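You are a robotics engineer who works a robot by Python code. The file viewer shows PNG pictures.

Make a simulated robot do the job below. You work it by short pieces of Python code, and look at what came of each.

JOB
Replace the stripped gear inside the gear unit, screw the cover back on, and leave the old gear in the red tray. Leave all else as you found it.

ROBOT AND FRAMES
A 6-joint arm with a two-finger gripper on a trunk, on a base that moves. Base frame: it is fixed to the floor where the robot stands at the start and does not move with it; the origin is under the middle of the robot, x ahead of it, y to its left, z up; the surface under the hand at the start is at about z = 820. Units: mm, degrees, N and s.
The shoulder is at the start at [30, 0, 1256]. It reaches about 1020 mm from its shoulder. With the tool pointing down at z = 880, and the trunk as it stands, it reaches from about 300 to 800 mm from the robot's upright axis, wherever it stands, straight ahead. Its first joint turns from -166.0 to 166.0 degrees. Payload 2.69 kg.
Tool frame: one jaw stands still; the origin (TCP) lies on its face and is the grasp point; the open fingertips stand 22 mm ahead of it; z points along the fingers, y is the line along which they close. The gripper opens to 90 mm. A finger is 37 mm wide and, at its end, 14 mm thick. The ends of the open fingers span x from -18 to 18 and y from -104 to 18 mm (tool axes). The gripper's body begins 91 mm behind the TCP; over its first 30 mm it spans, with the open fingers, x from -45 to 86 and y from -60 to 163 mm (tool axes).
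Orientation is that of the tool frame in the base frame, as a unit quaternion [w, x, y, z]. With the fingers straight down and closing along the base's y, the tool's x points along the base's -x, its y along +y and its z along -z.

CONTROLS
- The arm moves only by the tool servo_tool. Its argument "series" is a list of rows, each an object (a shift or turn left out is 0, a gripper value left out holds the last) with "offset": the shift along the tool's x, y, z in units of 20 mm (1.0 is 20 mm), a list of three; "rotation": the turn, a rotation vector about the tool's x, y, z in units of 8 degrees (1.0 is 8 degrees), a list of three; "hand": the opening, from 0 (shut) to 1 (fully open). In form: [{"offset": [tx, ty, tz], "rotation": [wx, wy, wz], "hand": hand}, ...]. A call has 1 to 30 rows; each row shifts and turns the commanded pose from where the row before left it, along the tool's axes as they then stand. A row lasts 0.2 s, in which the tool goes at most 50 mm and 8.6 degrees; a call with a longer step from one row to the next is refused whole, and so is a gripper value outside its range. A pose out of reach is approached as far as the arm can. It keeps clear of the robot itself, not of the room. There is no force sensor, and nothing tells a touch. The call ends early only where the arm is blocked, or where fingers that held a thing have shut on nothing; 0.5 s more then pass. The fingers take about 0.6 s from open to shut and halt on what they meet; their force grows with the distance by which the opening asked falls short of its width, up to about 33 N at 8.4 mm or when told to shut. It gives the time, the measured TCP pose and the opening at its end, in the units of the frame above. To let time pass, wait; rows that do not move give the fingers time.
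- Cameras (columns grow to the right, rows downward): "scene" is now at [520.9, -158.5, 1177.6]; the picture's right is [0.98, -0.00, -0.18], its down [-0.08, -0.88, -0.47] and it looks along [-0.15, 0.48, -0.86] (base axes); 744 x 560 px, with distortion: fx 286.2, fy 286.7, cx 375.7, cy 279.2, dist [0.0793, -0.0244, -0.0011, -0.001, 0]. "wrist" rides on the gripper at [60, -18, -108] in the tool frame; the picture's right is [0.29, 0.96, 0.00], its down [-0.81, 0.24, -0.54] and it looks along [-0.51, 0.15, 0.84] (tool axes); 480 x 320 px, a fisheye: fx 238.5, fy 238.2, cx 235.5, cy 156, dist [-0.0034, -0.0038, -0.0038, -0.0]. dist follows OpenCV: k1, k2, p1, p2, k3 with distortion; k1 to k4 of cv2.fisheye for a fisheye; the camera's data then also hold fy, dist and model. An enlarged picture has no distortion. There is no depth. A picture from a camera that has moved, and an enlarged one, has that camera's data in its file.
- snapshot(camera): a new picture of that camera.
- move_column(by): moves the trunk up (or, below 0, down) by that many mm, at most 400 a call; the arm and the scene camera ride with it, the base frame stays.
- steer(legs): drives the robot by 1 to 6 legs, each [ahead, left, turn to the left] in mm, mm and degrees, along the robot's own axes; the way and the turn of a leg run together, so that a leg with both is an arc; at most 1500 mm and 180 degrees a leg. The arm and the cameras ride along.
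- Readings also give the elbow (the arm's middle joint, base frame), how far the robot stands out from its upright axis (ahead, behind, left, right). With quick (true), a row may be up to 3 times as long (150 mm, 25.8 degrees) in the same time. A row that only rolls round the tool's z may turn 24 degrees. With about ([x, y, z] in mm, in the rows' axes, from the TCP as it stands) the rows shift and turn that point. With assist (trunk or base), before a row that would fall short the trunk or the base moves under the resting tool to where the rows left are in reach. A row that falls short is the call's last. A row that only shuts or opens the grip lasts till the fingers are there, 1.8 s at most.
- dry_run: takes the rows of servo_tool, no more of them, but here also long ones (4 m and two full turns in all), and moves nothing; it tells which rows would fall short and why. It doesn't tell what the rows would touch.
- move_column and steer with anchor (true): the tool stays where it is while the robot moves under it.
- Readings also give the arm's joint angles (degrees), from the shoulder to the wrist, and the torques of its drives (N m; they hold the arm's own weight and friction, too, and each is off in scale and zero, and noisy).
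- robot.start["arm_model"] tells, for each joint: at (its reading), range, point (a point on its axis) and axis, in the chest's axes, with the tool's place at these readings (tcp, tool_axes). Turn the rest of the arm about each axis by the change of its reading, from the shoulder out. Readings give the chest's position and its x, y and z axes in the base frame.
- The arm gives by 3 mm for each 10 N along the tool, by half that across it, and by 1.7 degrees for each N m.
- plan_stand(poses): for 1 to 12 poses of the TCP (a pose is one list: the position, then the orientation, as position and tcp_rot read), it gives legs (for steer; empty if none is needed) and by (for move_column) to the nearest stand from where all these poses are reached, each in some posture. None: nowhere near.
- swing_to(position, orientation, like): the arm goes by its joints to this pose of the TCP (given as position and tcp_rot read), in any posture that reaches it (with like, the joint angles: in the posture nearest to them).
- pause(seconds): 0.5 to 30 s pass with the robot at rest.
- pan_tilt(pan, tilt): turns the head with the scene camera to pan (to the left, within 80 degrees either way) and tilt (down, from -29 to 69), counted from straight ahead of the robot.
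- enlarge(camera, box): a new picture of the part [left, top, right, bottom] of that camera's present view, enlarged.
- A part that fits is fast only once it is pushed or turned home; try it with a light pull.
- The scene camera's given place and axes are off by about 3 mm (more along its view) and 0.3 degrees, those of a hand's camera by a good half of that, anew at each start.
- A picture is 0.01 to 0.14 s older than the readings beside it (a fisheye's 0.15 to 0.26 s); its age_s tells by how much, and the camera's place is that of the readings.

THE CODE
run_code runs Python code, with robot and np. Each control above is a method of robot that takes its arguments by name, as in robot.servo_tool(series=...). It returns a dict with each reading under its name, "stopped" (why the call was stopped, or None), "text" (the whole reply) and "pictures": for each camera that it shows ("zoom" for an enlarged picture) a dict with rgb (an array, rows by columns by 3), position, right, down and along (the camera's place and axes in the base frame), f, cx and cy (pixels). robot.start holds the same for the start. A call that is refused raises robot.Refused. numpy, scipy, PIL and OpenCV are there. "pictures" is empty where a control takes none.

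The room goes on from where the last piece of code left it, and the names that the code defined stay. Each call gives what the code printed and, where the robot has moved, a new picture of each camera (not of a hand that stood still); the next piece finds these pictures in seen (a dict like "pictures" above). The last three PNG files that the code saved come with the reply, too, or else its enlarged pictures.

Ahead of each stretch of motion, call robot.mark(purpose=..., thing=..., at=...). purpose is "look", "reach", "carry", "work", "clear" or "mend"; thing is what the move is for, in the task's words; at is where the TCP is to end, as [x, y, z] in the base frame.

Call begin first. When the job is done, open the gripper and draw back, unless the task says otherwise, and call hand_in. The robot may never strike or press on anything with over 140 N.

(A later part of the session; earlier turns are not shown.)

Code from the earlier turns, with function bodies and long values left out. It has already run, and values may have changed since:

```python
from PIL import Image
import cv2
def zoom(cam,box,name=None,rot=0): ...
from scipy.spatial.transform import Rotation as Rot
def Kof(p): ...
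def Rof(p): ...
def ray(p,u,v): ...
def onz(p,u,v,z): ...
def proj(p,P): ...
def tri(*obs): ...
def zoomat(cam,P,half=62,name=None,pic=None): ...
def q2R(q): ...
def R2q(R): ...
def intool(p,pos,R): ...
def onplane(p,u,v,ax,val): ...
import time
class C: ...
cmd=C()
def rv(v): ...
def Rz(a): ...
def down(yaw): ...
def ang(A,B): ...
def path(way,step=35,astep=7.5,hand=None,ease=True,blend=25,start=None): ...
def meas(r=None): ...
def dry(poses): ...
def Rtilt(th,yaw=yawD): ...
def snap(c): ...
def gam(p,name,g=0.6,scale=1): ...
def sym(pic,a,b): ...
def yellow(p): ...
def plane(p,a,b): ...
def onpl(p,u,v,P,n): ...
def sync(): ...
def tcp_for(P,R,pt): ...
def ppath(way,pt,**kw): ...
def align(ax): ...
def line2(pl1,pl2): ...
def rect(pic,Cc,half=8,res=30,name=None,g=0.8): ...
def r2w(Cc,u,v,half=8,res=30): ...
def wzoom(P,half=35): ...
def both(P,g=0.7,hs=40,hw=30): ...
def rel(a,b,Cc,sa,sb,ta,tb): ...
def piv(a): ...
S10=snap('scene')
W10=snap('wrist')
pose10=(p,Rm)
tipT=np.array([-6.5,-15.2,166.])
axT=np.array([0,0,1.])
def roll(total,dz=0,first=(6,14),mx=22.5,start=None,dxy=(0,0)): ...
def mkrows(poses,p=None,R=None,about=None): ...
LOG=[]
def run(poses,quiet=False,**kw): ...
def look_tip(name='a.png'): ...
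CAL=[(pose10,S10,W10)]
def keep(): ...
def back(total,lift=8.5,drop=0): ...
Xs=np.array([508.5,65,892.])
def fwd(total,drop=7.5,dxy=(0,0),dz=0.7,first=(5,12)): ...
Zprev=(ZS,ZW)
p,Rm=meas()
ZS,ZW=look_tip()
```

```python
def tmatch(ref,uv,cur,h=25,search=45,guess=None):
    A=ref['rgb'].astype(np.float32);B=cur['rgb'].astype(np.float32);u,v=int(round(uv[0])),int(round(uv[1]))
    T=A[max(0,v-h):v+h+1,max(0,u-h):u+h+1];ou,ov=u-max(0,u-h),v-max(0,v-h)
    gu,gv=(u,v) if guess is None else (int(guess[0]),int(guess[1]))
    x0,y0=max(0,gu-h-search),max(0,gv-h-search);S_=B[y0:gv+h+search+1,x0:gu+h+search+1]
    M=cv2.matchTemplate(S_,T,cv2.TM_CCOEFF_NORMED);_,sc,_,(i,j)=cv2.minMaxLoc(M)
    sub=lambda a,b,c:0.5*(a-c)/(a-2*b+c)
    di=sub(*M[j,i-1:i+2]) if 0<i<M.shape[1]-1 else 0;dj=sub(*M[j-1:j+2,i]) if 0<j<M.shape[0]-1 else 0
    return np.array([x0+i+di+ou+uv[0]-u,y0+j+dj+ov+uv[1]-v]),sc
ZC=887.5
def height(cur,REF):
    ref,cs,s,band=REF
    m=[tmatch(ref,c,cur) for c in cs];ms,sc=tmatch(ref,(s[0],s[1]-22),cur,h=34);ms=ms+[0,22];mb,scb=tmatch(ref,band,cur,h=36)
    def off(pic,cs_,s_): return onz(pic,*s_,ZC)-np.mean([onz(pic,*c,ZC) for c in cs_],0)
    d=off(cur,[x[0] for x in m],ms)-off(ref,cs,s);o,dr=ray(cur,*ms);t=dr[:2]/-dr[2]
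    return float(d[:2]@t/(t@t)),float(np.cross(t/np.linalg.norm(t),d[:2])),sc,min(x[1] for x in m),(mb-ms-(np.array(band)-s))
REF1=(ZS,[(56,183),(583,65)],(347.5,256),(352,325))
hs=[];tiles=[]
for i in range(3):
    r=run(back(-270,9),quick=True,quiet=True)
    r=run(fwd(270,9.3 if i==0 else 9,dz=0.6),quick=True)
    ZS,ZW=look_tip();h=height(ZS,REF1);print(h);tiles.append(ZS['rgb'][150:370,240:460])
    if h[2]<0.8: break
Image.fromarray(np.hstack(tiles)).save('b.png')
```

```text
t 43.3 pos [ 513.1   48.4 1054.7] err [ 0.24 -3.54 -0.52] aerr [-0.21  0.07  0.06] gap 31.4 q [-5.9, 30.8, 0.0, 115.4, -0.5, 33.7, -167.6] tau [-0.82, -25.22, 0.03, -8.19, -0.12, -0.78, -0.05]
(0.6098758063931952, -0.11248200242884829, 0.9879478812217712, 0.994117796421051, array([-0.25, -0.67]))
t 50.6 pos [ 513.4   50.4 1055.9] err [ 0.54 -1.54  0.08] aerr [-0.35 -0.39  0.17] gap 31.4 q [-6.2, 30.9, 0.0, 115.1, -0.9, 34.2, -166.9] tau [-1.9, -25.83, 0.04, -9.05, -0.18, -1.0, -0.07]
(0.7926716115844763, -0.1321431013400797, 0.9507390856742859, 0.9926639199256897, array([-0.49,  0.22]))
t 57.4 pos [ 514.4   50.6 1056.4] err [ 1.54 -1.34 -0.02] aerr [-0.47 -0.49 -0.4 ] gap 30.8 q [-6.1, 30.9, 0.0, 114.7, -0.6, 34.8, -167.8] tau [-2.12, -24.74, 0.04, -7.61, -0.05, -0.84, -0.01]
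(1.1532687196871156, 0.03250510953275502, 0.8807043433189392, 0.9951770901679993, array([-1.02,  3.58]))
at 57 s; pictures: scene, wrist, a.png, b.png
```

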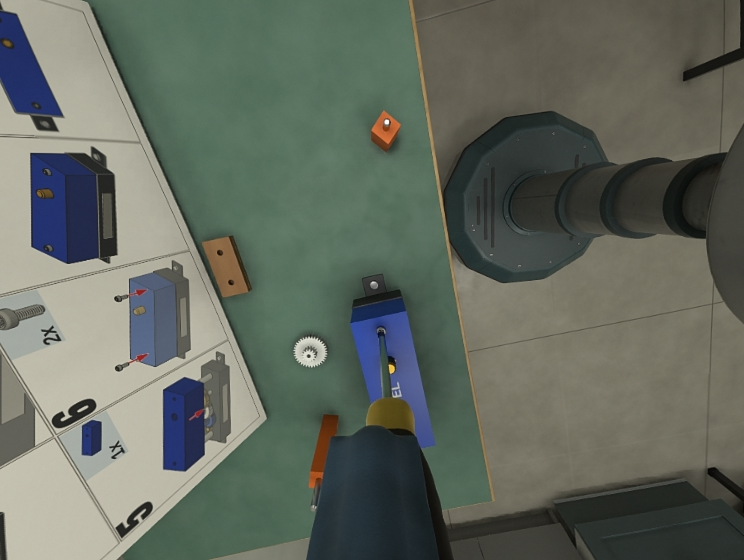

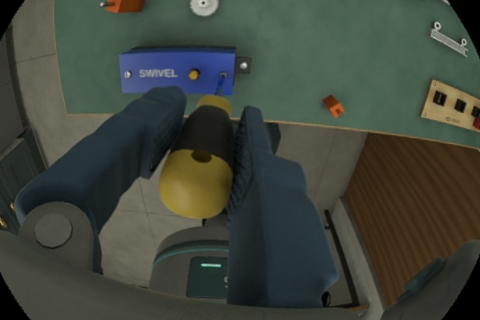

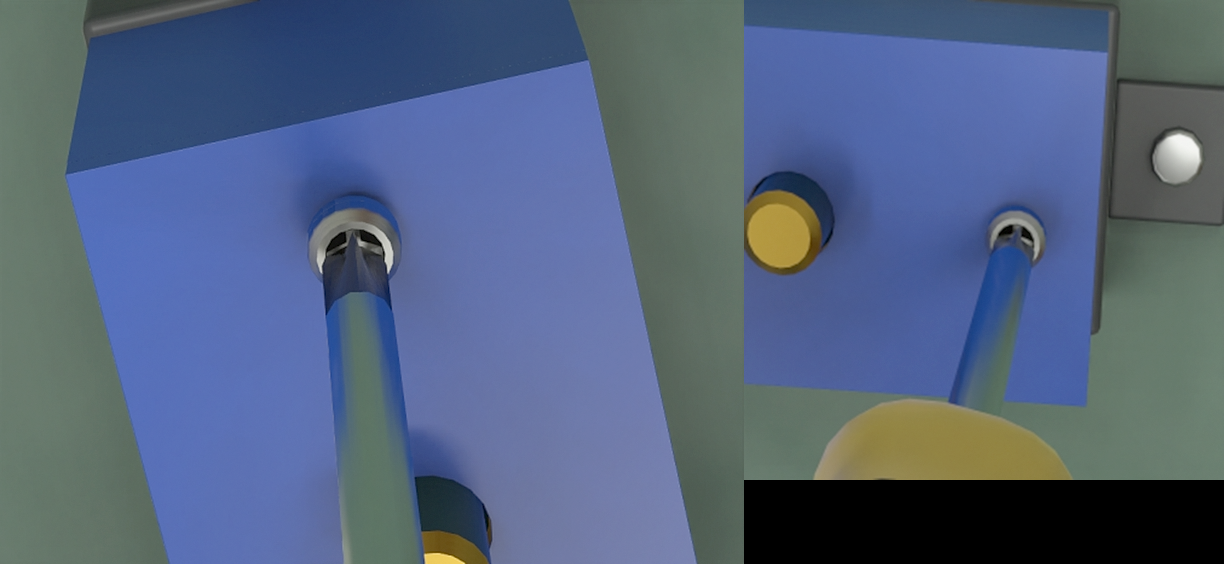

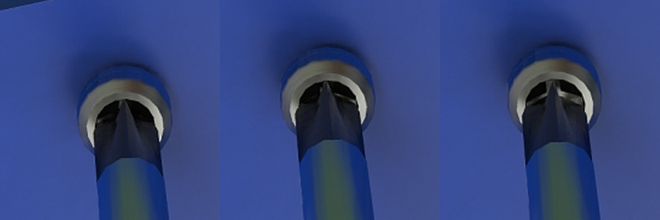

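```python
def nrm(p,u,v): return np.array([(u-p['cx'])/p['f'],(v-p['cy'])/p['f']])
np.set_printoptions(precision=4)
print(nrm(Zprev[1],992-744,258),nrm(ZW,1011-744,256),nrm(Zprev[1],953-744,413),nrm(ZW,974-744,406))
np.set_printoptions(precision=2)
for c,R_,r_ in LOG[-11:]:
    p_,Rr=meas(r_);print(r_['time_s'],c+R_@tipT,p_+Rr@tipT,r_['finger_gap'],r_['joint torques'],r_['chest position'])
Wn=snap('wrist')
Image.fromarray(np.hstack([CAL[2][2]['rgb'][40:240,120:320],Wn['rgb'][40:240,120:320]])).resize((1200,600),Image.LANCZOS).save('a.png')
```

```text
[-0.0571 -0.3466] [-0.0556 -0.343 ] [-0.0789 -0.2601] [-0.0762 -0.2592]
27.7 [508.21  68.06 886.19] [508.93  65.04 887.14] 31.4 [-2.24, -20.91, -0.21, -5.88, -0.15, -0.29, -0.08] [3.7, 1.4, 1256.4]
30.0 [508.21  68.06 887.19] [506.52  65.02 888.09] 31.4 [-1.17, -24.98, -0.24, -7.52, -0.01, -1.05, -0.07] [3.9, 1.1, 1256.3]
33.2 [508.21  68.06 895.69] [509.24  63.77 893.47] 31.4 [-1.98, -24.68, 0.26, -7.51, -0.19, -0.06, -0.27] [4.4, 0.3, 1255.7]
36.7 [507.81  67.36 888.89] [506.74  64.24 889.45] 31.4 [-0.16, -26.16, -0.42, -7.88, -0.28, -0.6, 0.0] [4.4, 0.7, 1255.7]
39.8 [507.81  67.36 897.89] [508.21  63.94 895.98] 31.4 [-1.99, -24.75, -0.43, -7.48, -0.13, -0.16, -0.2] [4.5, 0.3, 1255.7]
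43.3 [507.81  67.36 889.19] [508.19  63.21 888.61] 31.4 [-0.82, -25.22, 0.03, -8.19, -0.12, -0.78, -0.05] [4.0, 0.3, 1255.7]
47.0 [507.81  67.36 898.19] [508.6   64.63 898.16] 31.4 [-2.18, -24.65, -0.34, -7.53, 0.03, -0.11, -0.16] [4.5, 0.3, 1255.7]
50.6 [507.81  67.36 889.79] [507.18  64.96 889.83] 31.4 [-1.9, -25.83, 0.04, -9.05, -0.18, -1.0, -0.07] [4.0, 0.2, 1255.7]
53.9 [507.81  67.36 898.79] [509.95  64.59 898.83] 30.8 [-1.39, -26.27, 0.32, -8.25, 0.02, -0.03, -0.16] [4.5, 0.4, 1255.7]
57.4 [507.81  67.36 890.39] [507.68  64.79 890.32] 30.8 [-2.12, -24.74, 0.04, -7.61, -0.05, -0.84, -0.01] [3.9, 0.1, 1255.8]
at 57 s; pictures: a.png
```

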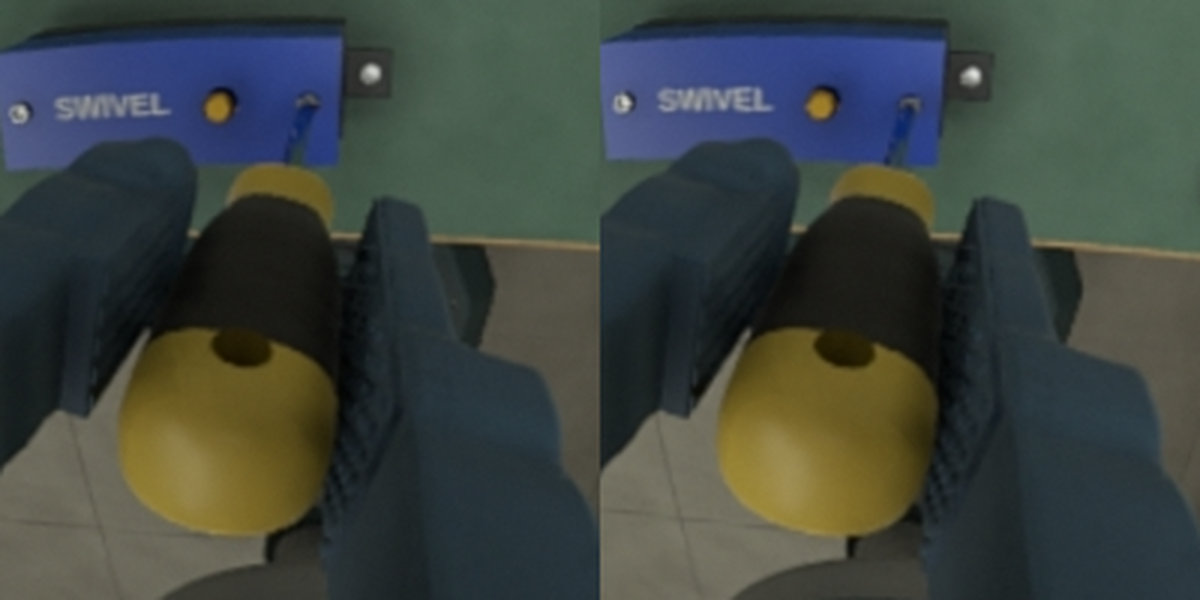

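```python
tiles=[];NS1=5
for i in range(3):
    r=run(back(-270,7.5 if i==0 else 9),quick=True,quiet=True)
    r=run(fwd(270,9.3 if i==0 else 9,dz=0.5),quick=True);NS1+=1
    ZS,ZW=look_tip();h=height(ZS,REF1);print(h);tiles.append(ZS['rgb'][150:370,240:460])
    if h[2]<0.8: break
Image.fromarray(np.hstack(tiles)).save('b.png')
```

```text
t 64.2 pos [ 516.1   49.2 1059.5] err [ 3.24 -2.74  4.38] aerr [-0.12 -0.4  -0.06] gap 30.8 q [-6.0, 30.8, 0.0, 114.5, -0.3, 35.1, -167.9] tau [-1.54, -20.27, -0.3, -5.33, -0.09, -0.69, -0.06]
(1.7689589719371024, 0.11611346849390737, 0.5041646957397461, 0.9931403398513794, array([-31.25,   5.45]))
at 64 s; pictures: scene, wrist, a.png, b.png
```

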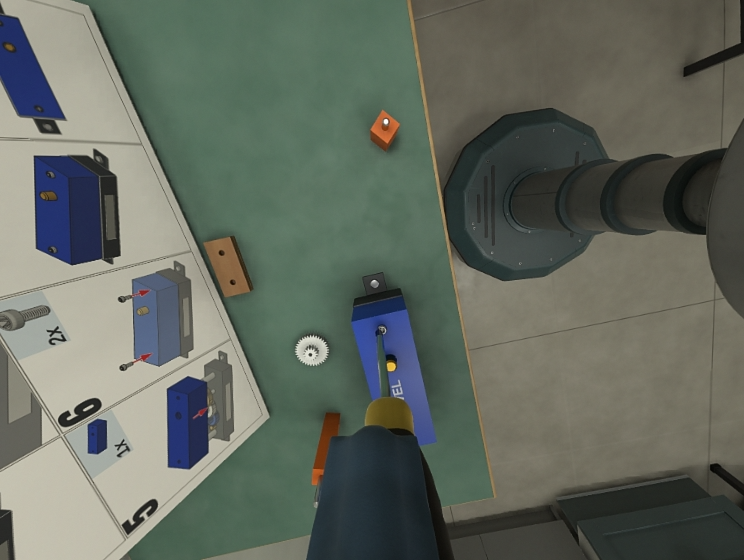

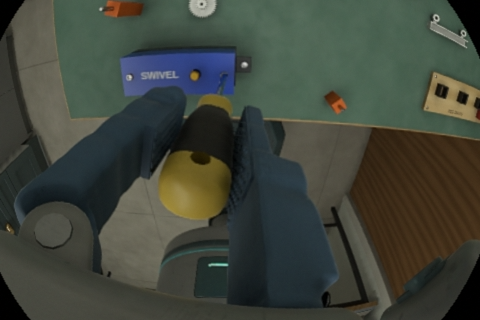

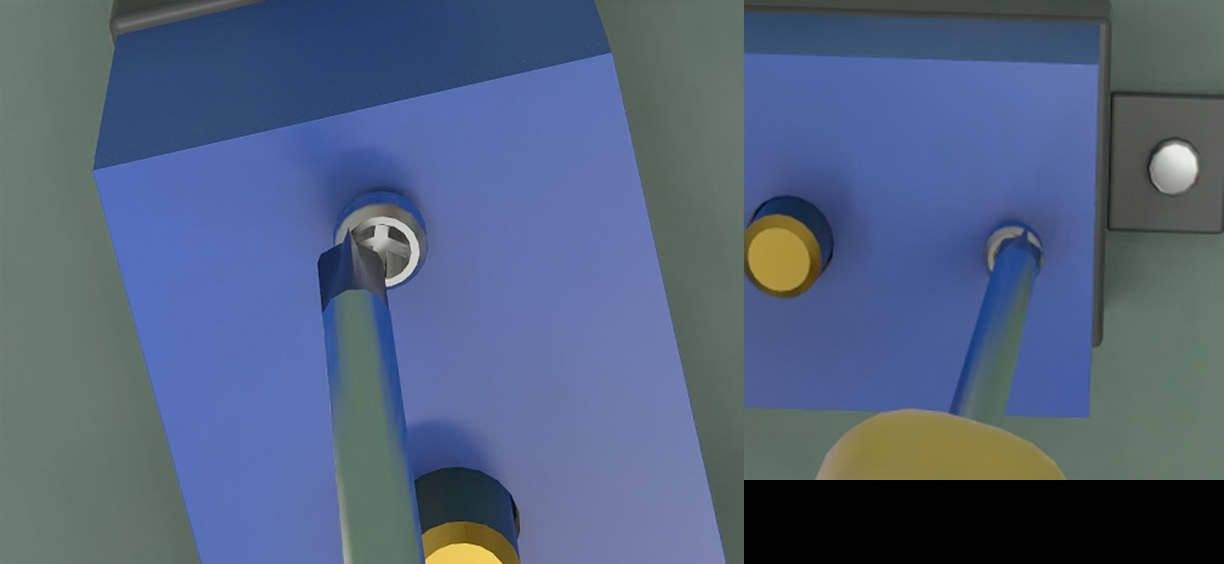

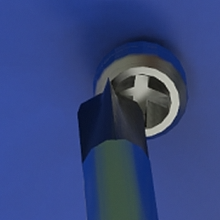

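```python
from scipy.ndimage import map_coordinates, gaussian_filter
def prep(pic,s=0.8): return [gaussian_filter(np.sqrt(pic['rgb'][...,c].astype(np.float32)),s) for c in range(3)]
def samp(I,uv): 
    sh=uv.shape[:-1];uv=uv.reshape(-1,2)
    return np.stack([map_coordinates(c,[uv[:,1],uv[:,0]],order=1,mode='nearest') for c in I],-1).reshape(*sh,3)
def projn(pic,P): return proj(pic,P.reshape(-1,3)).reshape(*P.shape[:-1],2)
def fit_shaft(pic,T,ax,s0=6,s1=70,rad=2.95):
    """T tip (world), ax down; returns lateral unit n, offset at tip, slope"""
    I=prep(pic);v=T-pic['position'];n=np.cross(ax,v);n/=np.linalg.norm(n)
    s=np.linspace(s0,s1,60);l=np.arange(-9,9.001,0.05)
    G=samp(I,projn(pic,T-ax*s[:,None,None]+n*l[None,:,None]));E=np.zeros(G.shape[:2]);E[:,3:-3]=np.linalg.norm(G[:,6:]-G[:,:-6],axis=-1);E=np.sqrt(E)
    best=(-1,)
    for k in np.arange(-0.05,0.0501,0.002):
        sh=np.round(k*s/0.05).astype(int);prof=np.mean([np.roll(E[i],-sh[i]) for i in range(len(s))],0)
        for rr in (rad-.1,rad-.05,rad,rad+.05,rad+.1):
            w=int(round(rr/0.05));sc=np.roll(prof,w)+np.roll(prof,-w);sc[np.abs(l)>5]=0;j=sc.argmax()
            if sc[j]>best[0]: best=(sc[j],l[j],k,rr)
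    return n,best[1],best[2],best[0],best[3]
def fit_circles(pic,Cc,rings,rng=5,occl=None,w=0.15):
    I=prep(pic);th=np.linspace(0,2*np.pi,72,endpoint=False);e=np.c_[np.cos(th),np.sin(th),0*th];c=np.array(Cc,float)
    for R_,st_ in ((rng,0.15),(0.2,0.025)):
        g=np.arange(-R_,R_+1e-6,st_);D=np.stack(np.meshgrid(g,g),-1).reshape(-1,2);D=np.c_[D,np.zeros(len(D))]+c;sc=0
        for rad,dz in rings:
            P=D[:,None]+[0,0,dz]+e*rad
            E=np.sqrt(np.linalg.norm(samp(I,projn(pic,P+e*w))-samp(I,projn(pic,P-e*w)),axis=-1))
            m=np.ones(E.shape) if occl is None else 1.-occl(projn(pic,P))
            sc=sc+(E*m).sum(1)/(m.sum(1)+6)
        c=D[sc.argmax()]
    return c,sc.max()/len(rings)
RINGS=[(2.75,0),(3.55,0),(4.4,-0.9)]
def offset(Sg,save=True):
    p,Rm=meas();T=p+Rm@tipT;ax=Rm@axT;a,b=both(T+[0,0,8],hs=40,hw=26);N=[];D=[];tiles=[];info=[];obs=[];O=[]
    for pic in (a,b):
        n,o,k,sc,rr=fit_shaft(pic,T,ax);Tt=T+n*o
        poly=proj(pic,[Tt+n*1.5+ax*2,Tt-n*1.5+ax*2,Tt-n*3.3-ax*1,Tt-n*3.3-ax*60,Tt+n*3.3-ax*60,Tt+n*3.3-ax*1])
        M=np.zeros(pic['rgb'].shape[:2],np.uint8);cv2.fillPoly(M,[poly.round().astype(np.int32)],1)
        oc=lambda uv:M[np.clip(uv[...,1].round().astype(int),0,M.shape[0]-1),np.clip(uv[...,0].round().astype(int),0,M.shape[1]-1)]
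        c,s2=fit_circles(pic,[T[0],T[1],Sg[2]],RINGS,6,oc)
        lat=(c-Tt)@n;N.append(n[:2]);D.append(lat);O.append(o);info.append([o,k,sc,s2]);obs.append((pic,*proj(pic,c)))
        im=rect(pic,c,9,20,g=0.6).copy();cv2.circle(im,(180,180),71,(255,0,0),1)
        for sg in(-1,0,1):
            q=[(onz(pic,*proj(pic,Tt+n*(sg*rr+k*s_)-ax*s_),c[2])-c)[:2]*[20,-20]+180 for s_ in (0,40)]
            cv2.line(im,tuple(q[0].round().astype(int).tolist()),tuple(q[1].round().astype(int).tolist()),(255,255,0),1)
        tiles.append(im)
    d=np.linalg.solve(np.array(N),D);X,e=tri(*obs)
    offset.tile=np.hstack(tiles);offset.pics=(a,b);offset.X=X;offset.tipshift=Rm.T@np.r_[np.linalg.solve(np.array(N),O),0]
    if save: Image.fromarray(offset.tile).save('a.png')
    return d,T[2]-X[2],np.array(info)
robot.mark(purpose='mend',thing='near cover screw',at=[524,73,1065])
r=run(back(-270,10.5),quick=True)
t0=time.time();print(offset([508,65,894]),offset.X,offset.tipshift,time.time()-t0)
```

```text
t 67.3 pos [ 525.4   70.6 1065.7] err [ 1.61 -2.01  0.14] aerr [ 0.02 -0.11 -0.18] gap 30.8 q [-8.2, 31.1, 0.0, 112.5, -0.2, 36.4, 104.2] tau [-1.81, -25.03, 0.09, -7.35, -0.15, -0.2, -0.23]
(array([-5.07, -3.5 ]), np.float64(8.550273018183248), array([[ 4.9 , -0.02,  2.2 ,  1.62],
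       [-4.25,  0.02,  2.99,  1.67]])) [509.12  65.55 891.2 ] [ 5.17  4.06 -0.03] 3.2099268436431885
at 67 s; pictures: scene, wrist, a.png
```

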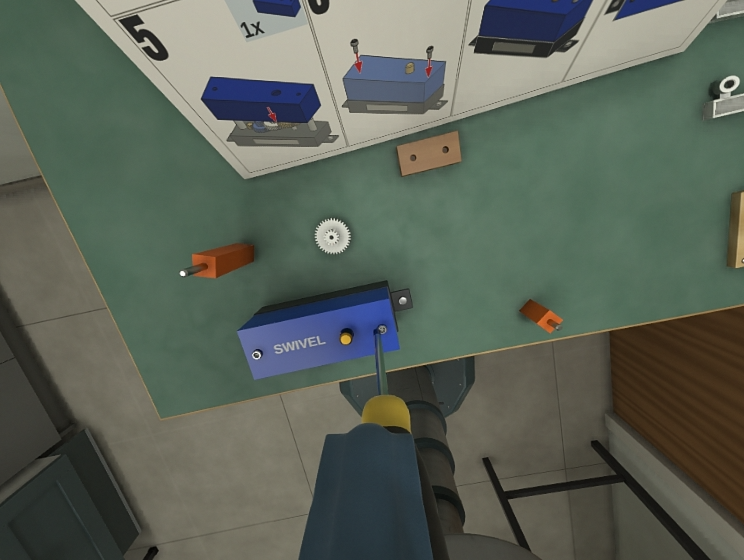

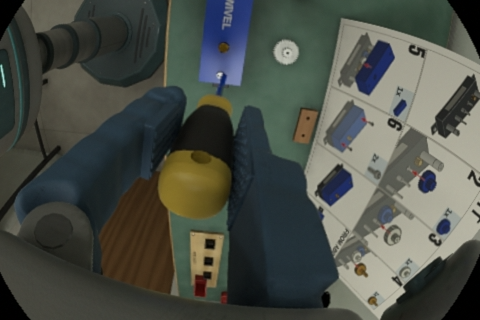

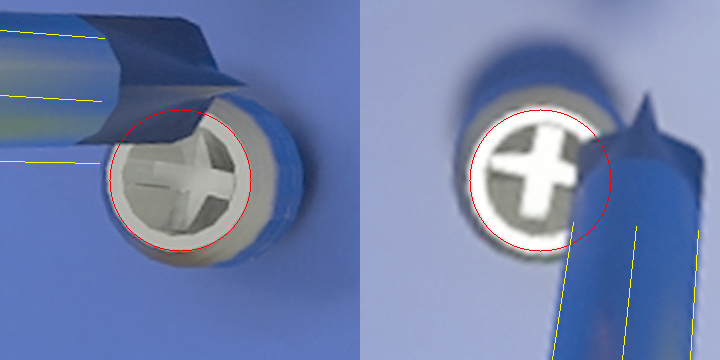

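```python
tipT=tipT+[5.9,4.0,0];axT=np.array([5.9,4.0,154]);axT/=np.linalg.norm(axT)
print(offset([508,65,894]),offset.X,offset.tipshift)
r=robot.pause(seconds=2);cmd.last=r;print(r['time_s'],r['position'],r['finger_gap'])
print(offset([508,65,894]),offset.X,offset.tipshift)
ZW=zoom('wrist',[120,70,280,230]); gam(ZW,'b.png',0.5,2)
```

```text
(array([-5.49, -4.83]), np.float64(8.562113809308812), array([[ 0.35, -0.  ,  3.14,  1.84],
       [-0.2 , -0.  ,  3.77,  1.92]])) [509.11  65.55 891.16] [ 0.37  0.2  -0.  ]
69.3 [525.4, 70.2, 1066.2] 30.8
(array([-4.67, -4.61]), np.float64(7.431277134579545), array([[ 0.05,  0.  ,  3.17,  1.83],
       [-0.1 , -0.  ,  3.68,  1.13]])) [509.61  65.2  892.8 ] [ 0.06  0.1  -0.  ]
at 69 s; pictures: scene, wrist, a.png, b.png
```

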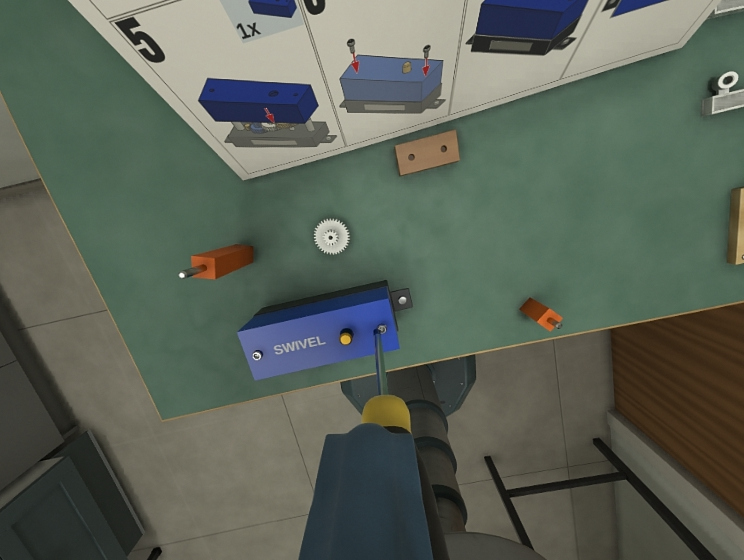

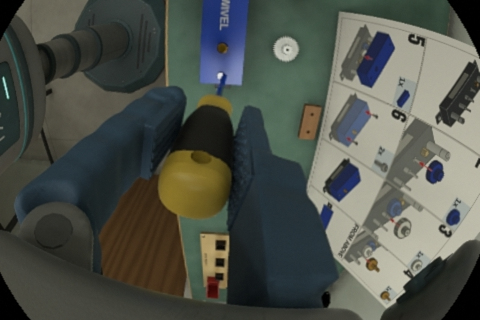

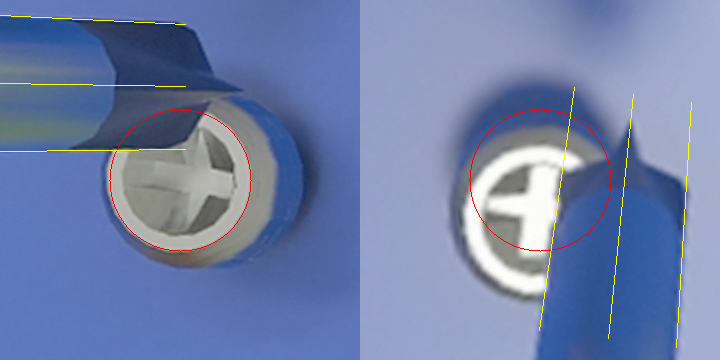

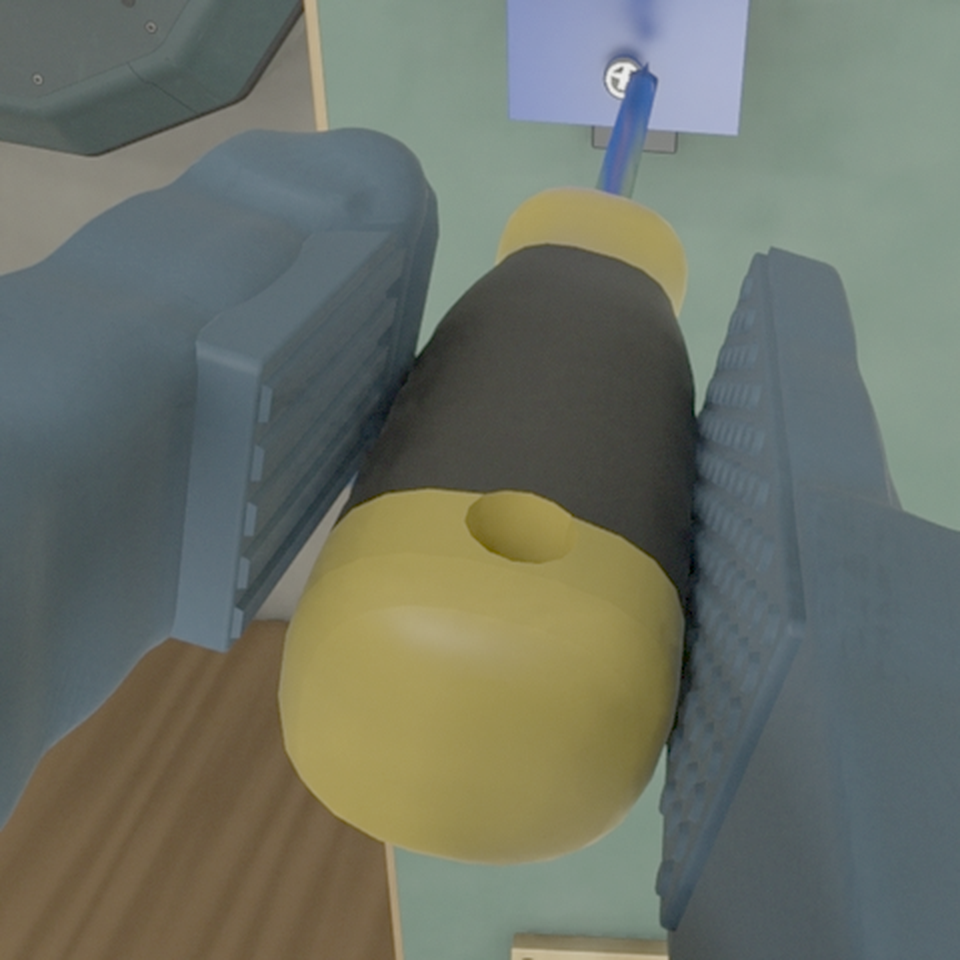

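```python
import inspect
_off_src=None
def offset(Sg,save=True,upd=True):
    global tipT,axT
    time.sleep(0.6)
    p,Rm=meas();T=p+Rm@tipT;ax=Rm@axT;a,b=both(T+[0,0,8],hs=40,hw=26)
    # hand pose from the wrist picture itself
    Rm=Rof(b)@WR.T;p=b['position']-Rm@WP
    for it in range(2):
        T=p+Rm@tipT;ax=Rm@axT;F=[fit_shaft(pic,T,ax) for pic in(a,b)]
        sh=Rm.T@np.r_[np.linalg.solve(np.array([f[0][:2] for f in F]),[f[1] for f in F]),0]
        if upd: tipT=tipT+sh*[1,1,0];axT=tipT-PV;axT=axT/np.linalg.norm(axT)
        if np.linalg.norm(sh)<2.5 or not upd: break
    N=[];D=[];tiles=[];info=[];obs=[]
    for pic,(n,o,k,sc,rr) in zip((a,b),F):
        Tt=T+n*o
        poly=proj(pic,[Tt+n*1.5+ax*2,Tt-n*1.5+ax*2,Tt-n*3.3-ax*1,Tt-n*3.3-ax*60,Tt+n*3.3-ax*60,Tt+n*3.3-ax*1])
        M=np.zeros(pic['rgb'].shape[:2],np.uint8);cv2.fillPoly(M,[poly.round().astype(np.int32)],1)
        oc=lambda uv:M[np.clip(uv[...,1].round().astype(int),0,M.shape[0]-1),np.clip(uv[...,0].round().astype(int),0,M.shape[1]-1)]
        c,s2=fit_circles(pic,Sg,RINGS,6,oc)
        N.append(n[:2]);D.append((c-Tt)@n);info.append([sc,s2]);obs.append((pic,*proj(pic,c)))
        im=rect(pic,c,9,15,g=0.6).copy();cv2.circle(im,(135,135),53,(255,0,0),1)
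        for sg in(-1,0,1):
            q=[(onz(pic,*proj(pic,Tt+n*(sg*rr+k*s_)-ax*s_),c[2])-c)[:2]*[15,-15]+135 for s_ in (0,40)]
            cv2.line(im,tuple(q[0].round().astype(int).tolist()),tuple(q[1].round().astype(int).tolist()),(255,255,0),1)
        tiles.append(im)
    d=np.linalg.solve(np.array(N),D);X,e=tri(*obs)
    offset.tile=np.vstack(tiles);offset.pics=(a,b);offset.X=X;offset.obs=obs
    if save: Image.fromarray(np.hstack(tiles)).save('a.png')
    print(' d',d,'above',round(T[2]-X[2],1),'tipT',tipT,'X',X,'sc',np.array(info).ravel())
    return d,T[2]-X[2],np.array(info)
PV=np.array([-7.4,-15.4,12])
ws=[intool(w,*po) for po,s_,w in CAL]
WP=np.mean([w['position'] for w in ws],0);WR=Rot.from_matrix([Rof(w) for w in ws]).mean().as_matrix();print(WP,[w['position'] for w in ws])
def yawof(R): return np.degrees(np.arctan2(-R[0,1],R[1,1]))
def Tc(): return cmd.p+cmd.R@tipT
def tp(T,yaw):
    R=down(yaw)@align(axT);return [np.array(T,float)-R@tipT,R,None]
def rollp(T,y0,total,dz=0,first=(5,12),last=(),mx=23):
    rem=abs(total)-sum(first)-sum(last);n=max(1,int(np.ceil(rem/mx-1e-6)));A=np.cumsum(list(first)+[rem/n]*n+list(last))
    return [tp(np.array(T)+[0,0,dz*a/abs(total)],y0+np.sign(total)*a) for a in A]
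print(yawof(cmd.R),Tc())
Sg=np.array([509,65,893.]);Y0=-96
d,up,info=offset(Sg)
T=Tc()+[d[0],d[1],-2]
r=run([tp((T+Tc())/2,Y0),tp(T,Y0)])
d,up,info=offset(Sg)
```

```text
[  59.69  -18.55 -110.11] [array([  58.71,  -18.68, -109.41]), array([  60.27,  -20.5 , -110.98]), array([  60.07,  -16.48, -109.94])]
-96.01790521536579 [512.41  72.8  899.57]
 d [-4.76 -4.61] above 3.8 tipT [  0.25 -12.25 166.  ] X [509.88  64.42 894.65] sc [3.41 1.81 3.71 1.95]
t 70.1 pos [ 525.    72.6 1064.5] err [ 1.92 -2.85  1.41] aerr [-0.09  0.11  0.16] gap 30.8 q [-9.5, 31.9, 0.0, 111.2, -3.7, 38.5, 108.6] tau [-1.46, -26.08, 0.38, -7.99, 0.06, -0.13, -0.28]
 d [-1.55 -0.31] above 4.3 tipT [  0.22 -12.1  166.  ] X [508.03  63.46 892.67] sc [3.26 1.66 3.74 1.27]
at 70 s; pictures: scene, wrist, a.png
```

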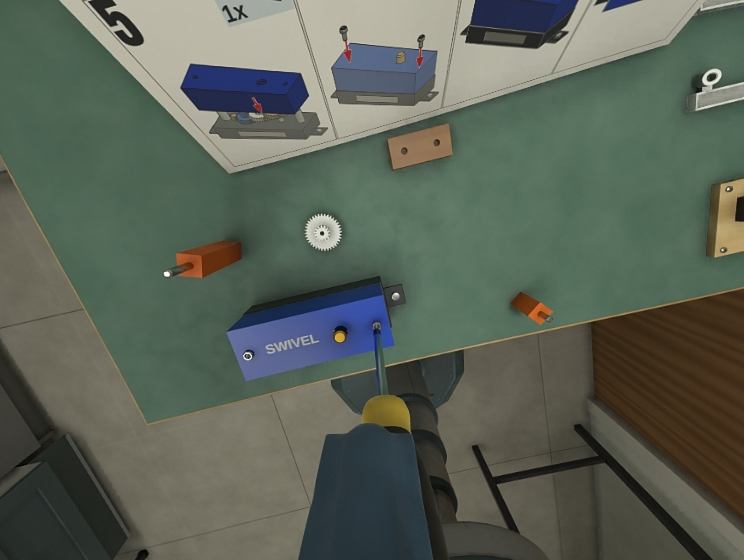

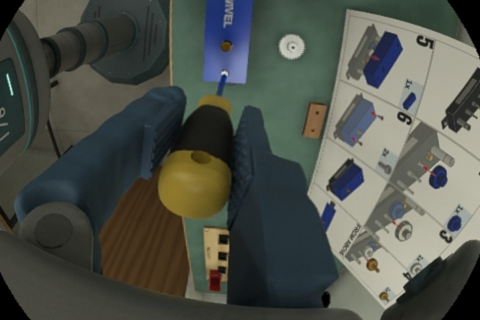

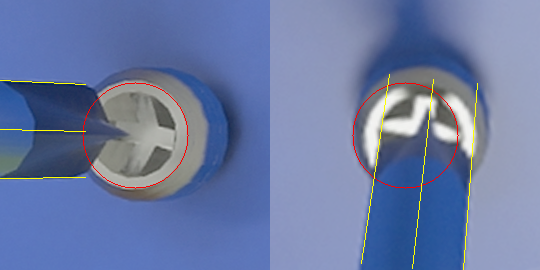

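```python
b=offset.pics[1];c=onz(*offset.obs[1],893);print(c)
I=prep(b);th=np.radians(np.linspace(-10,190,40));e=np.c_[np.cos(th),np.sin(th),0*th]
cc=c+[1.0,-0.8,0]
for rad in np.arange(2.4,4.8,0.15):
    P=cc+e*rad;print(round(rad,2),np.sqrt(np.linalg.norm(samp(I,projn(b,P+e*.15))-samp(I,projn(b,P-e*.15)),axis=-1)).mean().round(2),end='; ')
im=rect(b,cc,8,30,g=0.6).copy();cv2.circle(im,(240,240),106,(255,0,0),1);Image.fromarray(im).save('a.png')
```

```text
[506.6   61.18 893.  ]
2.4 1.43; 2.55 1.47; 2.7 1.48; 2.85 1.6; 3.0 1.82; 3.15 2.08; 3.3 1.95; 3.45 1.75; 3.6 1.61; 3.75 1.6; 3.9 1.82; 4.05 1.85; 4.2 1.64; 4.35 1.3; 4.5 0.98; 4.65 0.88;
at 70 s; pictures: a.png
```

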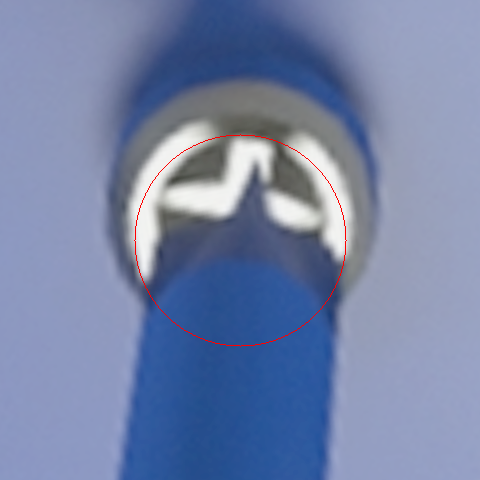

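```python
def offset(Sg,save=True,upd=True):
    global tipT,axT
    time.sleep(0.6)
    p,Rm=meas();T=p+Rm@tipT;ax=Rm@axT;a,b=both(T+[0,0,8],hs=40,hw=26)
    Rm=Rof(b)@WR.T;p=b['position']-np.array([0,-1.9,2.1])-Rm@np.array([60,-18.4,-108])
    for it in range(2):
        T=p+Rm@tipT;ax=Rm@axT;F=[fit_shaft(a,T,ax),fit_shaft(b,T,ax,s0=16,s1=75)]
        sh=Rm.T@np.r_[np.linalg.solve(np.array([f[0][:2] for f in F]),[f[1] for f in F]),0]
        if upd: tipT=tipT+sh*[1,1,0];axT=tipT-PV;axT=axT/np.linalg.norm(axT)
        if np.linalg.norm(sh)<2.5 or not upd: break
    N=[];D=[];tiles=[];info=[];obs=[]
    for pic,(n,o,k,sc,rr),bk in zip((a,b),F,(1,10)):
        Tt=T+n*o;Tm=Tt-ax*bk
        poly=proj(pic,[Tm+n*1.5+ax*2,Tm-n*1.5+ax*2,Tm-n*3.2-ax*1,Tm-n*3.2-ax*60,Tm+n*3.2-ax*60,Tm+n*3.2-ax*1])
        M=np.zeros(pic['rgb'].shape[:2],np.uint8);cv2.fillPoly(M,[poly.round().astype(np.int32)],1)
        oc=lambda uv:M[np.clip(uv[...,1].round().astype(int),0,M.shape[0]-1),np.clip(uv[...,0].round().astype(int),0,M.shape[1]-1)]
        c,s2=fit_circles(pic,Sg,RINGS,6,oc)
        N.append(n[:2]);D.append((c-Tt)@n);info.append([sc,s2]);obs.append((pic,*proj(pic,c)))
        im=rect(pic,c,9,15,g=0.6).copy();cv2.circle(im,(135,135),53,(255,0,0),1)
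        for sg in(-1,0,1):
            q=[(onz(pic,*proj(pic,Tm+n*(sg*rr+k*s_)-ax*s_),c[2])-c)[:2]*[15,-15]+135 for s_ in (0,40)]
            cv2.line(im,tuple(q[0].round().astype(int).tolist()),tuple(q[1].round().astype(int).tolist()),(255,255,0),1)
        tiles.append(im)
    d=np.linalg.solve(np.array(N),D);X,e=tri(*obs)
    offset.tile=np.vstack(tiles);offset.pics=(a,b);offset.X=X;offset.obs=obs
    if save: Image.fromarray(np.hstack(tiles)).save('a.png')
    print(' d',d,'above',round(T[2]-X[2],1),'tipT',tipT,'X',X,'sc',np.array(info).ravel())
    return d,T[2]-X[2],np.array(info)
Sg=np.array([508.5,64,893.])
d,up,info=offset(Sg);print(Tc())
```

```text
d [-1.41 -0.21] above 4.1 tipT [ -1.51 -11.85 166.  ] X [508.09  63.41 892.89] sc [3.25 1.59 3.89 1.27]
[506.91  67.36 897.65]
at 70 s; pictures: a.png
```

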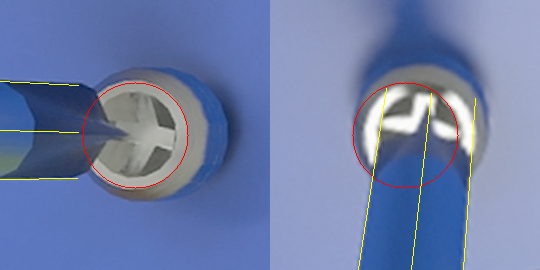

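```python
b=offset.pics[1];I=prep(b);th=np.linspace(0,2*np.pi,24,endpoint=False);e=np.c_[np.cos(th),np.sin(th),0*th]
for cc in (np.array([507.6,61.0,893]),np.array([506.6,61.18,893])):
    for rad,dz in RINGS:
        P=cc+[0,0,dz]+e*rad;print(np.sqrt(np.linalg.norm(samp(I,projn(b,P+e*.15))-samp(I,projn(b,P-e*.15)),axis=-1)).round(1))
print(fit_circles(b,Sg,RINGS,6))
p,Rm=meas();print(p+Rm@tipT, onz(b,*proj(b,p+Rm@tipT),893))
```

```text
[1.2 2.5 2.8 2.9 1.4 3.1 2.9 1.6 2.9 3.  2.7 1.5 2.9 2.5 0.4 0.6 0.3 0.4 0.2 0.3 0.3 0.6 0.6 2.1]
[2.2 2.2 2.3 2.4 0.4 1.5 1.3 1.  2.6 2.6 2.6 2.7 2.5 2.5 1.4 0.3 0.3 0.3 0.2 0.4 0.4 0.6 1.  1.7]
[1.  1.3 1.7 1.5 1.6 1.7 1.7 1.7 1.6 1.5 1.1 1.6 1.9 1.9 2.  1.8 0.3 0.1 0.2 0.3 0.2 1.8 1.4 1.2]
[0.3 2.2 0.5 2.1 2.5 1.9 1.  1.6 2.3 2.8 2.8 2.7 2.8 2.7 2.6 1.6 0.6 0.3 0.4 0.2 0.3 0.6 0.5 0.4]
[1.3 2.7 2.9 1.3 1.1 1.2 0.5 0.5 1.  1.4 1.3 2.  1.8 1.8 2.  1.9 0.4 0.3 0.3 0.3 0.4 0.3 0.8 1. ]
[1.6 2.4 1.9 0.5 1.  1.7 1.2 0.6 0.7 1.1 0.9 0.4 0.3 0.2 0.2 0.3 1.3 0.2 0.3 0.2 0.3 0.2 0.5 1. ]
(array([507.6 ,  61.05, 893.  ]), np.float64(1.378435220155451))
[509.13  64.83 899.01] [509.   63.2 893. ]
at 70 s; pictures: none, as the robot has not moved
```

```python
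def fit_circles(pic,Cc,rings,rng=5,occl=None,w=0.15,arc=None):
    I=prep(pic);c=np.array(Cc,float)
    if occl is not None or arc: 
        v=pic['position']-c;th=np.arctan2(v[1],v[0])+np.radians(np.linspace(-1,1,50)*(arc or 115))
    else: th=np.linspace(0,2*np.pi,72,endpoint=False)
    e=np.c_[np.cos(th),np.sin(th),0*th]
    for R_,st_ in ((rng,0.15),(0.2,0.025)):
        g=np.arange(-R_,R_+1e-6,st_);D=np.stack(np.meshgrid(g,g),-1).reshape(-1,2);D=np.c_[D,np.zeros(len(D))]+c;sc=0
        for rad,dz in rings:
            P=D[:,None]+[0,0,dz]+e*rad
            sc=sc+np.sqrt(np.linalg.norm(samp(I,projn(pic,P+e*w))-samp(I,projn(pic,P-e*w)),axis=-1)).mean(1)
        c=D[sc.argmax()]
    return c,sc.max()/len(rings)
d,up,info=offset(Sg,save=False);t1=offset.tile
def seat_roll(d,zs,y0,total,dz,**kw):
    T=Tc();T1=np.array([T[0]+d[0],T[1]+d[1],zs])
    ps=[tp([T1[0],T1[1],T[2]-2],y0),tp([T1[0],T1[1],(T[2]-2+zs)/2],y0),tp(T1,y0)]+rollp(T1,y0,total,dz,**kw)
    r=run(ps,quick=True,quiet=True);p,Rm=meas();ez=(p+Rm@tipT-Tc())
    print('t',r['time_s'],'tip',p+Rm@tipT,'err',ez,'aerr',ang(cmd.R,Rm),'gap',r['finger_gap'],'J6',r['joint angles'][-1],'tau',r['joint torques']);return ez
def lift_back(zh,y1,total):
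    T=Tc();T1=np.array([T[0],T[1],zh])
    return run([tp((T+T1)/2,y1),tp(T1,y1)]+rollp(T1,y1,total,0,first=(10,),last=(10,),mx=25),quick=True,quiet=True)
if np.linalg.norm(d)<1.2:
    robot.mark(purpose='work',thing='near cover screw',at=[513,50,1056])
    ZSEAT=889.0
    seat_roll(d,ZSEAT,Y0,270,0.5)
    ZS,ZW=look_tip();print(height(ZS,REF1))
Image.fromarray(t1).save('b.png')
```

```text
d [-0.43 -0.19] above 2.7 tipT [ -1.46 -11.85 166.  ] X [508.97  63.63 894.34] sc [3.29 1.9  3.71 1.98]
t 73.7 tip [505.8   65.01 890.96] err [-0.68 -2.21  1.46] aerr [-0.56 -0.7  -0.13] gap 30.8 J6 -170.8 tau [-2.3, -25.18, 0.14, -8.15, 0.11, -0.68, -0.11]
(2.563512400123856, -0.3437013447478261, 0.9277544617652893, 0.9916431307792664, array([0.78, 4.68]))
at 74 s; pictures: scene, wrist, a.png, b.png
```

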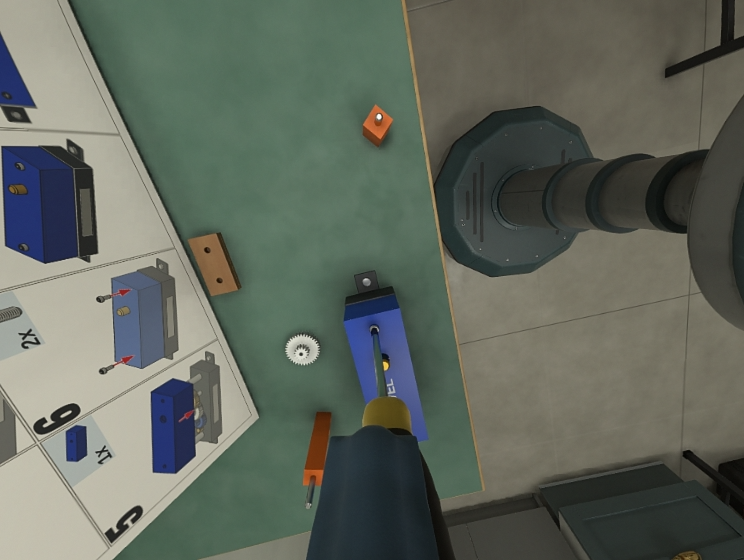

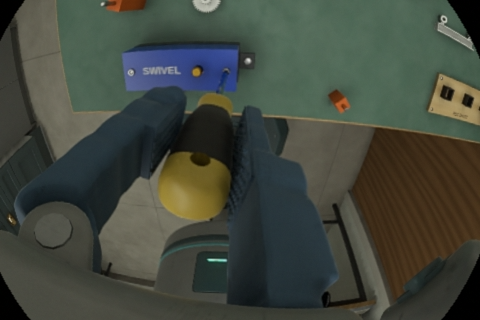

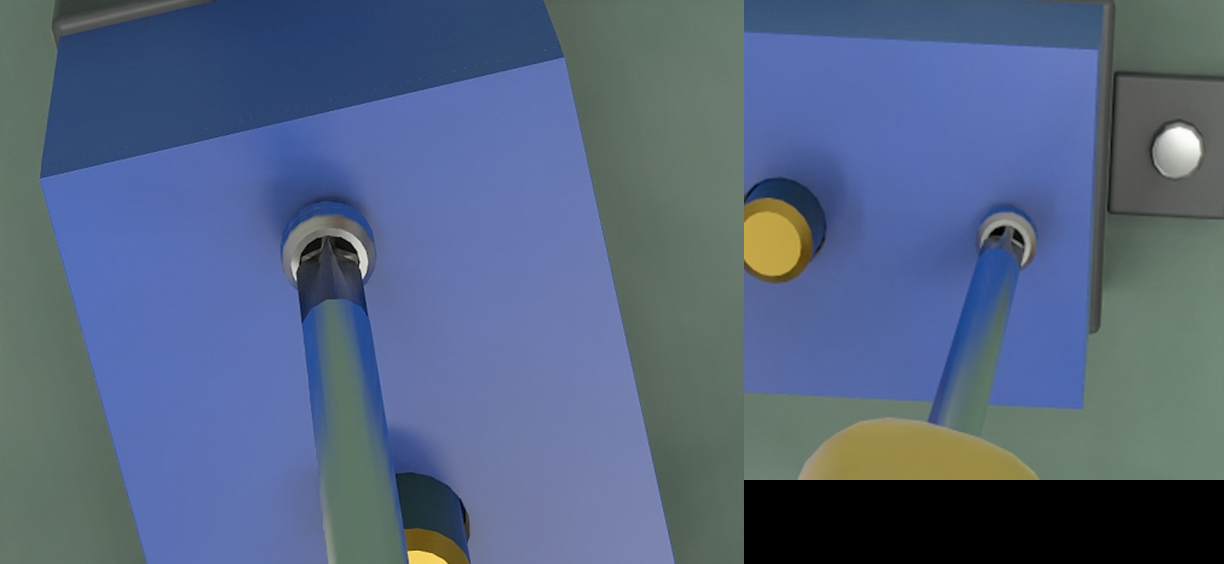

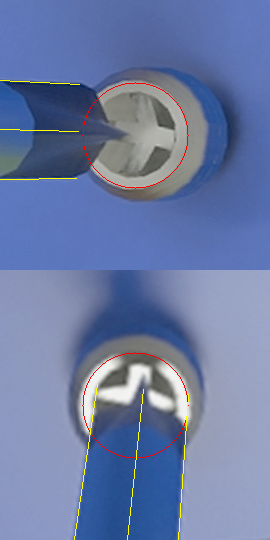

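```python
def cycle(Sg,zseat,ystart,yend,dz,hover=9.0,**kw):
    y=cycle.y
    lift_back(zseat+hover,y,ystart-y)
    return engage(Sg,zseat,ystart,yend,dz,**kw)
def engage(Sg,zseat,ystart,yend,dz,**kw):
    cycle.y=ystart
    for k in range(3):
        d,up,info=offset(Sg,save=False);tiles.append(offset.tile)
        if info[:,1].min()<1.45 or info[:,0].min()<2.4: raise RuntimeError('fit doubtful')
        if np.linalg.norm(d)<1.9: break
        run([tp(Tc()+[d[0],d[1],0],ystart)],quiet=True)
    else: raise RuntimeError('not centred')
    e=seat_roll(d,zseat,ystart,yend-ystart,dz,**kw);cycle.y=yend;return e
cycle.y=174;tiles=[]
try:
    for i in range(3):
        ZSEAT+=0.5;Sg[2]+=0.6
        e=cycle(Sg,ZSEAT,-106,170,0.6)
        ZS,ZW=look_tip();h=height(ZS,REF1);print('   h',h)
        if e[2]>3.3 or h[2]<0.75: break
finally: Image.fromarray(np.hstack(tiles)).save('b.png')
```

```text
d [ 0.4  -2.08] above 2.7 tipT [  2.79 -10.98 166.  ] X [510.02  64.63 895.74] sc [3.34 2.11 3.6  1.89]
 d [-0.57 -0.66] above 3.9 tipT [  1.58 -11.   166.  ] X [509.87  64.73 894.06] sc [3.2  2.21 3.56 1.98]
t 81.7 tip [508.53  63.09 890.85] err [ 0.55 -4.08  0.75] aerr [-0.56 -0.21  0.12] gap 30.8 J6 -167.8 tau [-1.79, -25.47, 0.01, -7.95, 0.34, -0.58, -0.24]
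   h (2.981309968534943, -0.5814841556313536, 0.9277774095535278, 0.983111560344696, array([0.73, 3.9 ]))
 d [-0.72 -0.49] above 5.2 tipT [  2.56 -10.23 166.  ] X [510.13  64.34 893.69] sc [3.11 2.26 3.48 2.  ]
t 89.0 tip [509.66  62.42 890.76] err [ 1.42 -4.99  0.16] aerr [-0.58 -0.56 -0.33] gap 30.8 J6 -169.0 tau [-2.28, -26.78, -0.27, -8.66, 0.21, -0.63, -0.12]
   h (2.886663933564539, -0.4420169831712288, 0.9061251282691956, 0.9777109026908875, array([0.78, 6.12]))
 d [-1.14 -1.81] above 5.9 tipT [  3.63  -9.17 166.  ] X [510.35  64.11 894.96] sc [2.94 2.25 3.5  2.07]
 d [-0.43  0.47] above 3.8 tipT [  3.98  -9.15 166.  ] X [509.81  62.76 896.31] sc [3.07 2.27 3.61 2.04]
t 96.9 tip [508.69  63.35 891.69] err [ 0.59 -3.78  0.59] aerr [-0.34 -0.68 -0.32] gap 30.8 J6 -170.0 tau [-2.39, -26.49, 0.18, -8.84, 0.33, -0.84, -0.11]
   h (4.455732759036624, -0.4528357358807398, 0.8458395004272461, 0.9789345860481262, array([0.84, 8.37]))
at 97 s; pictures: scene, wrist, a.png, b.png
```

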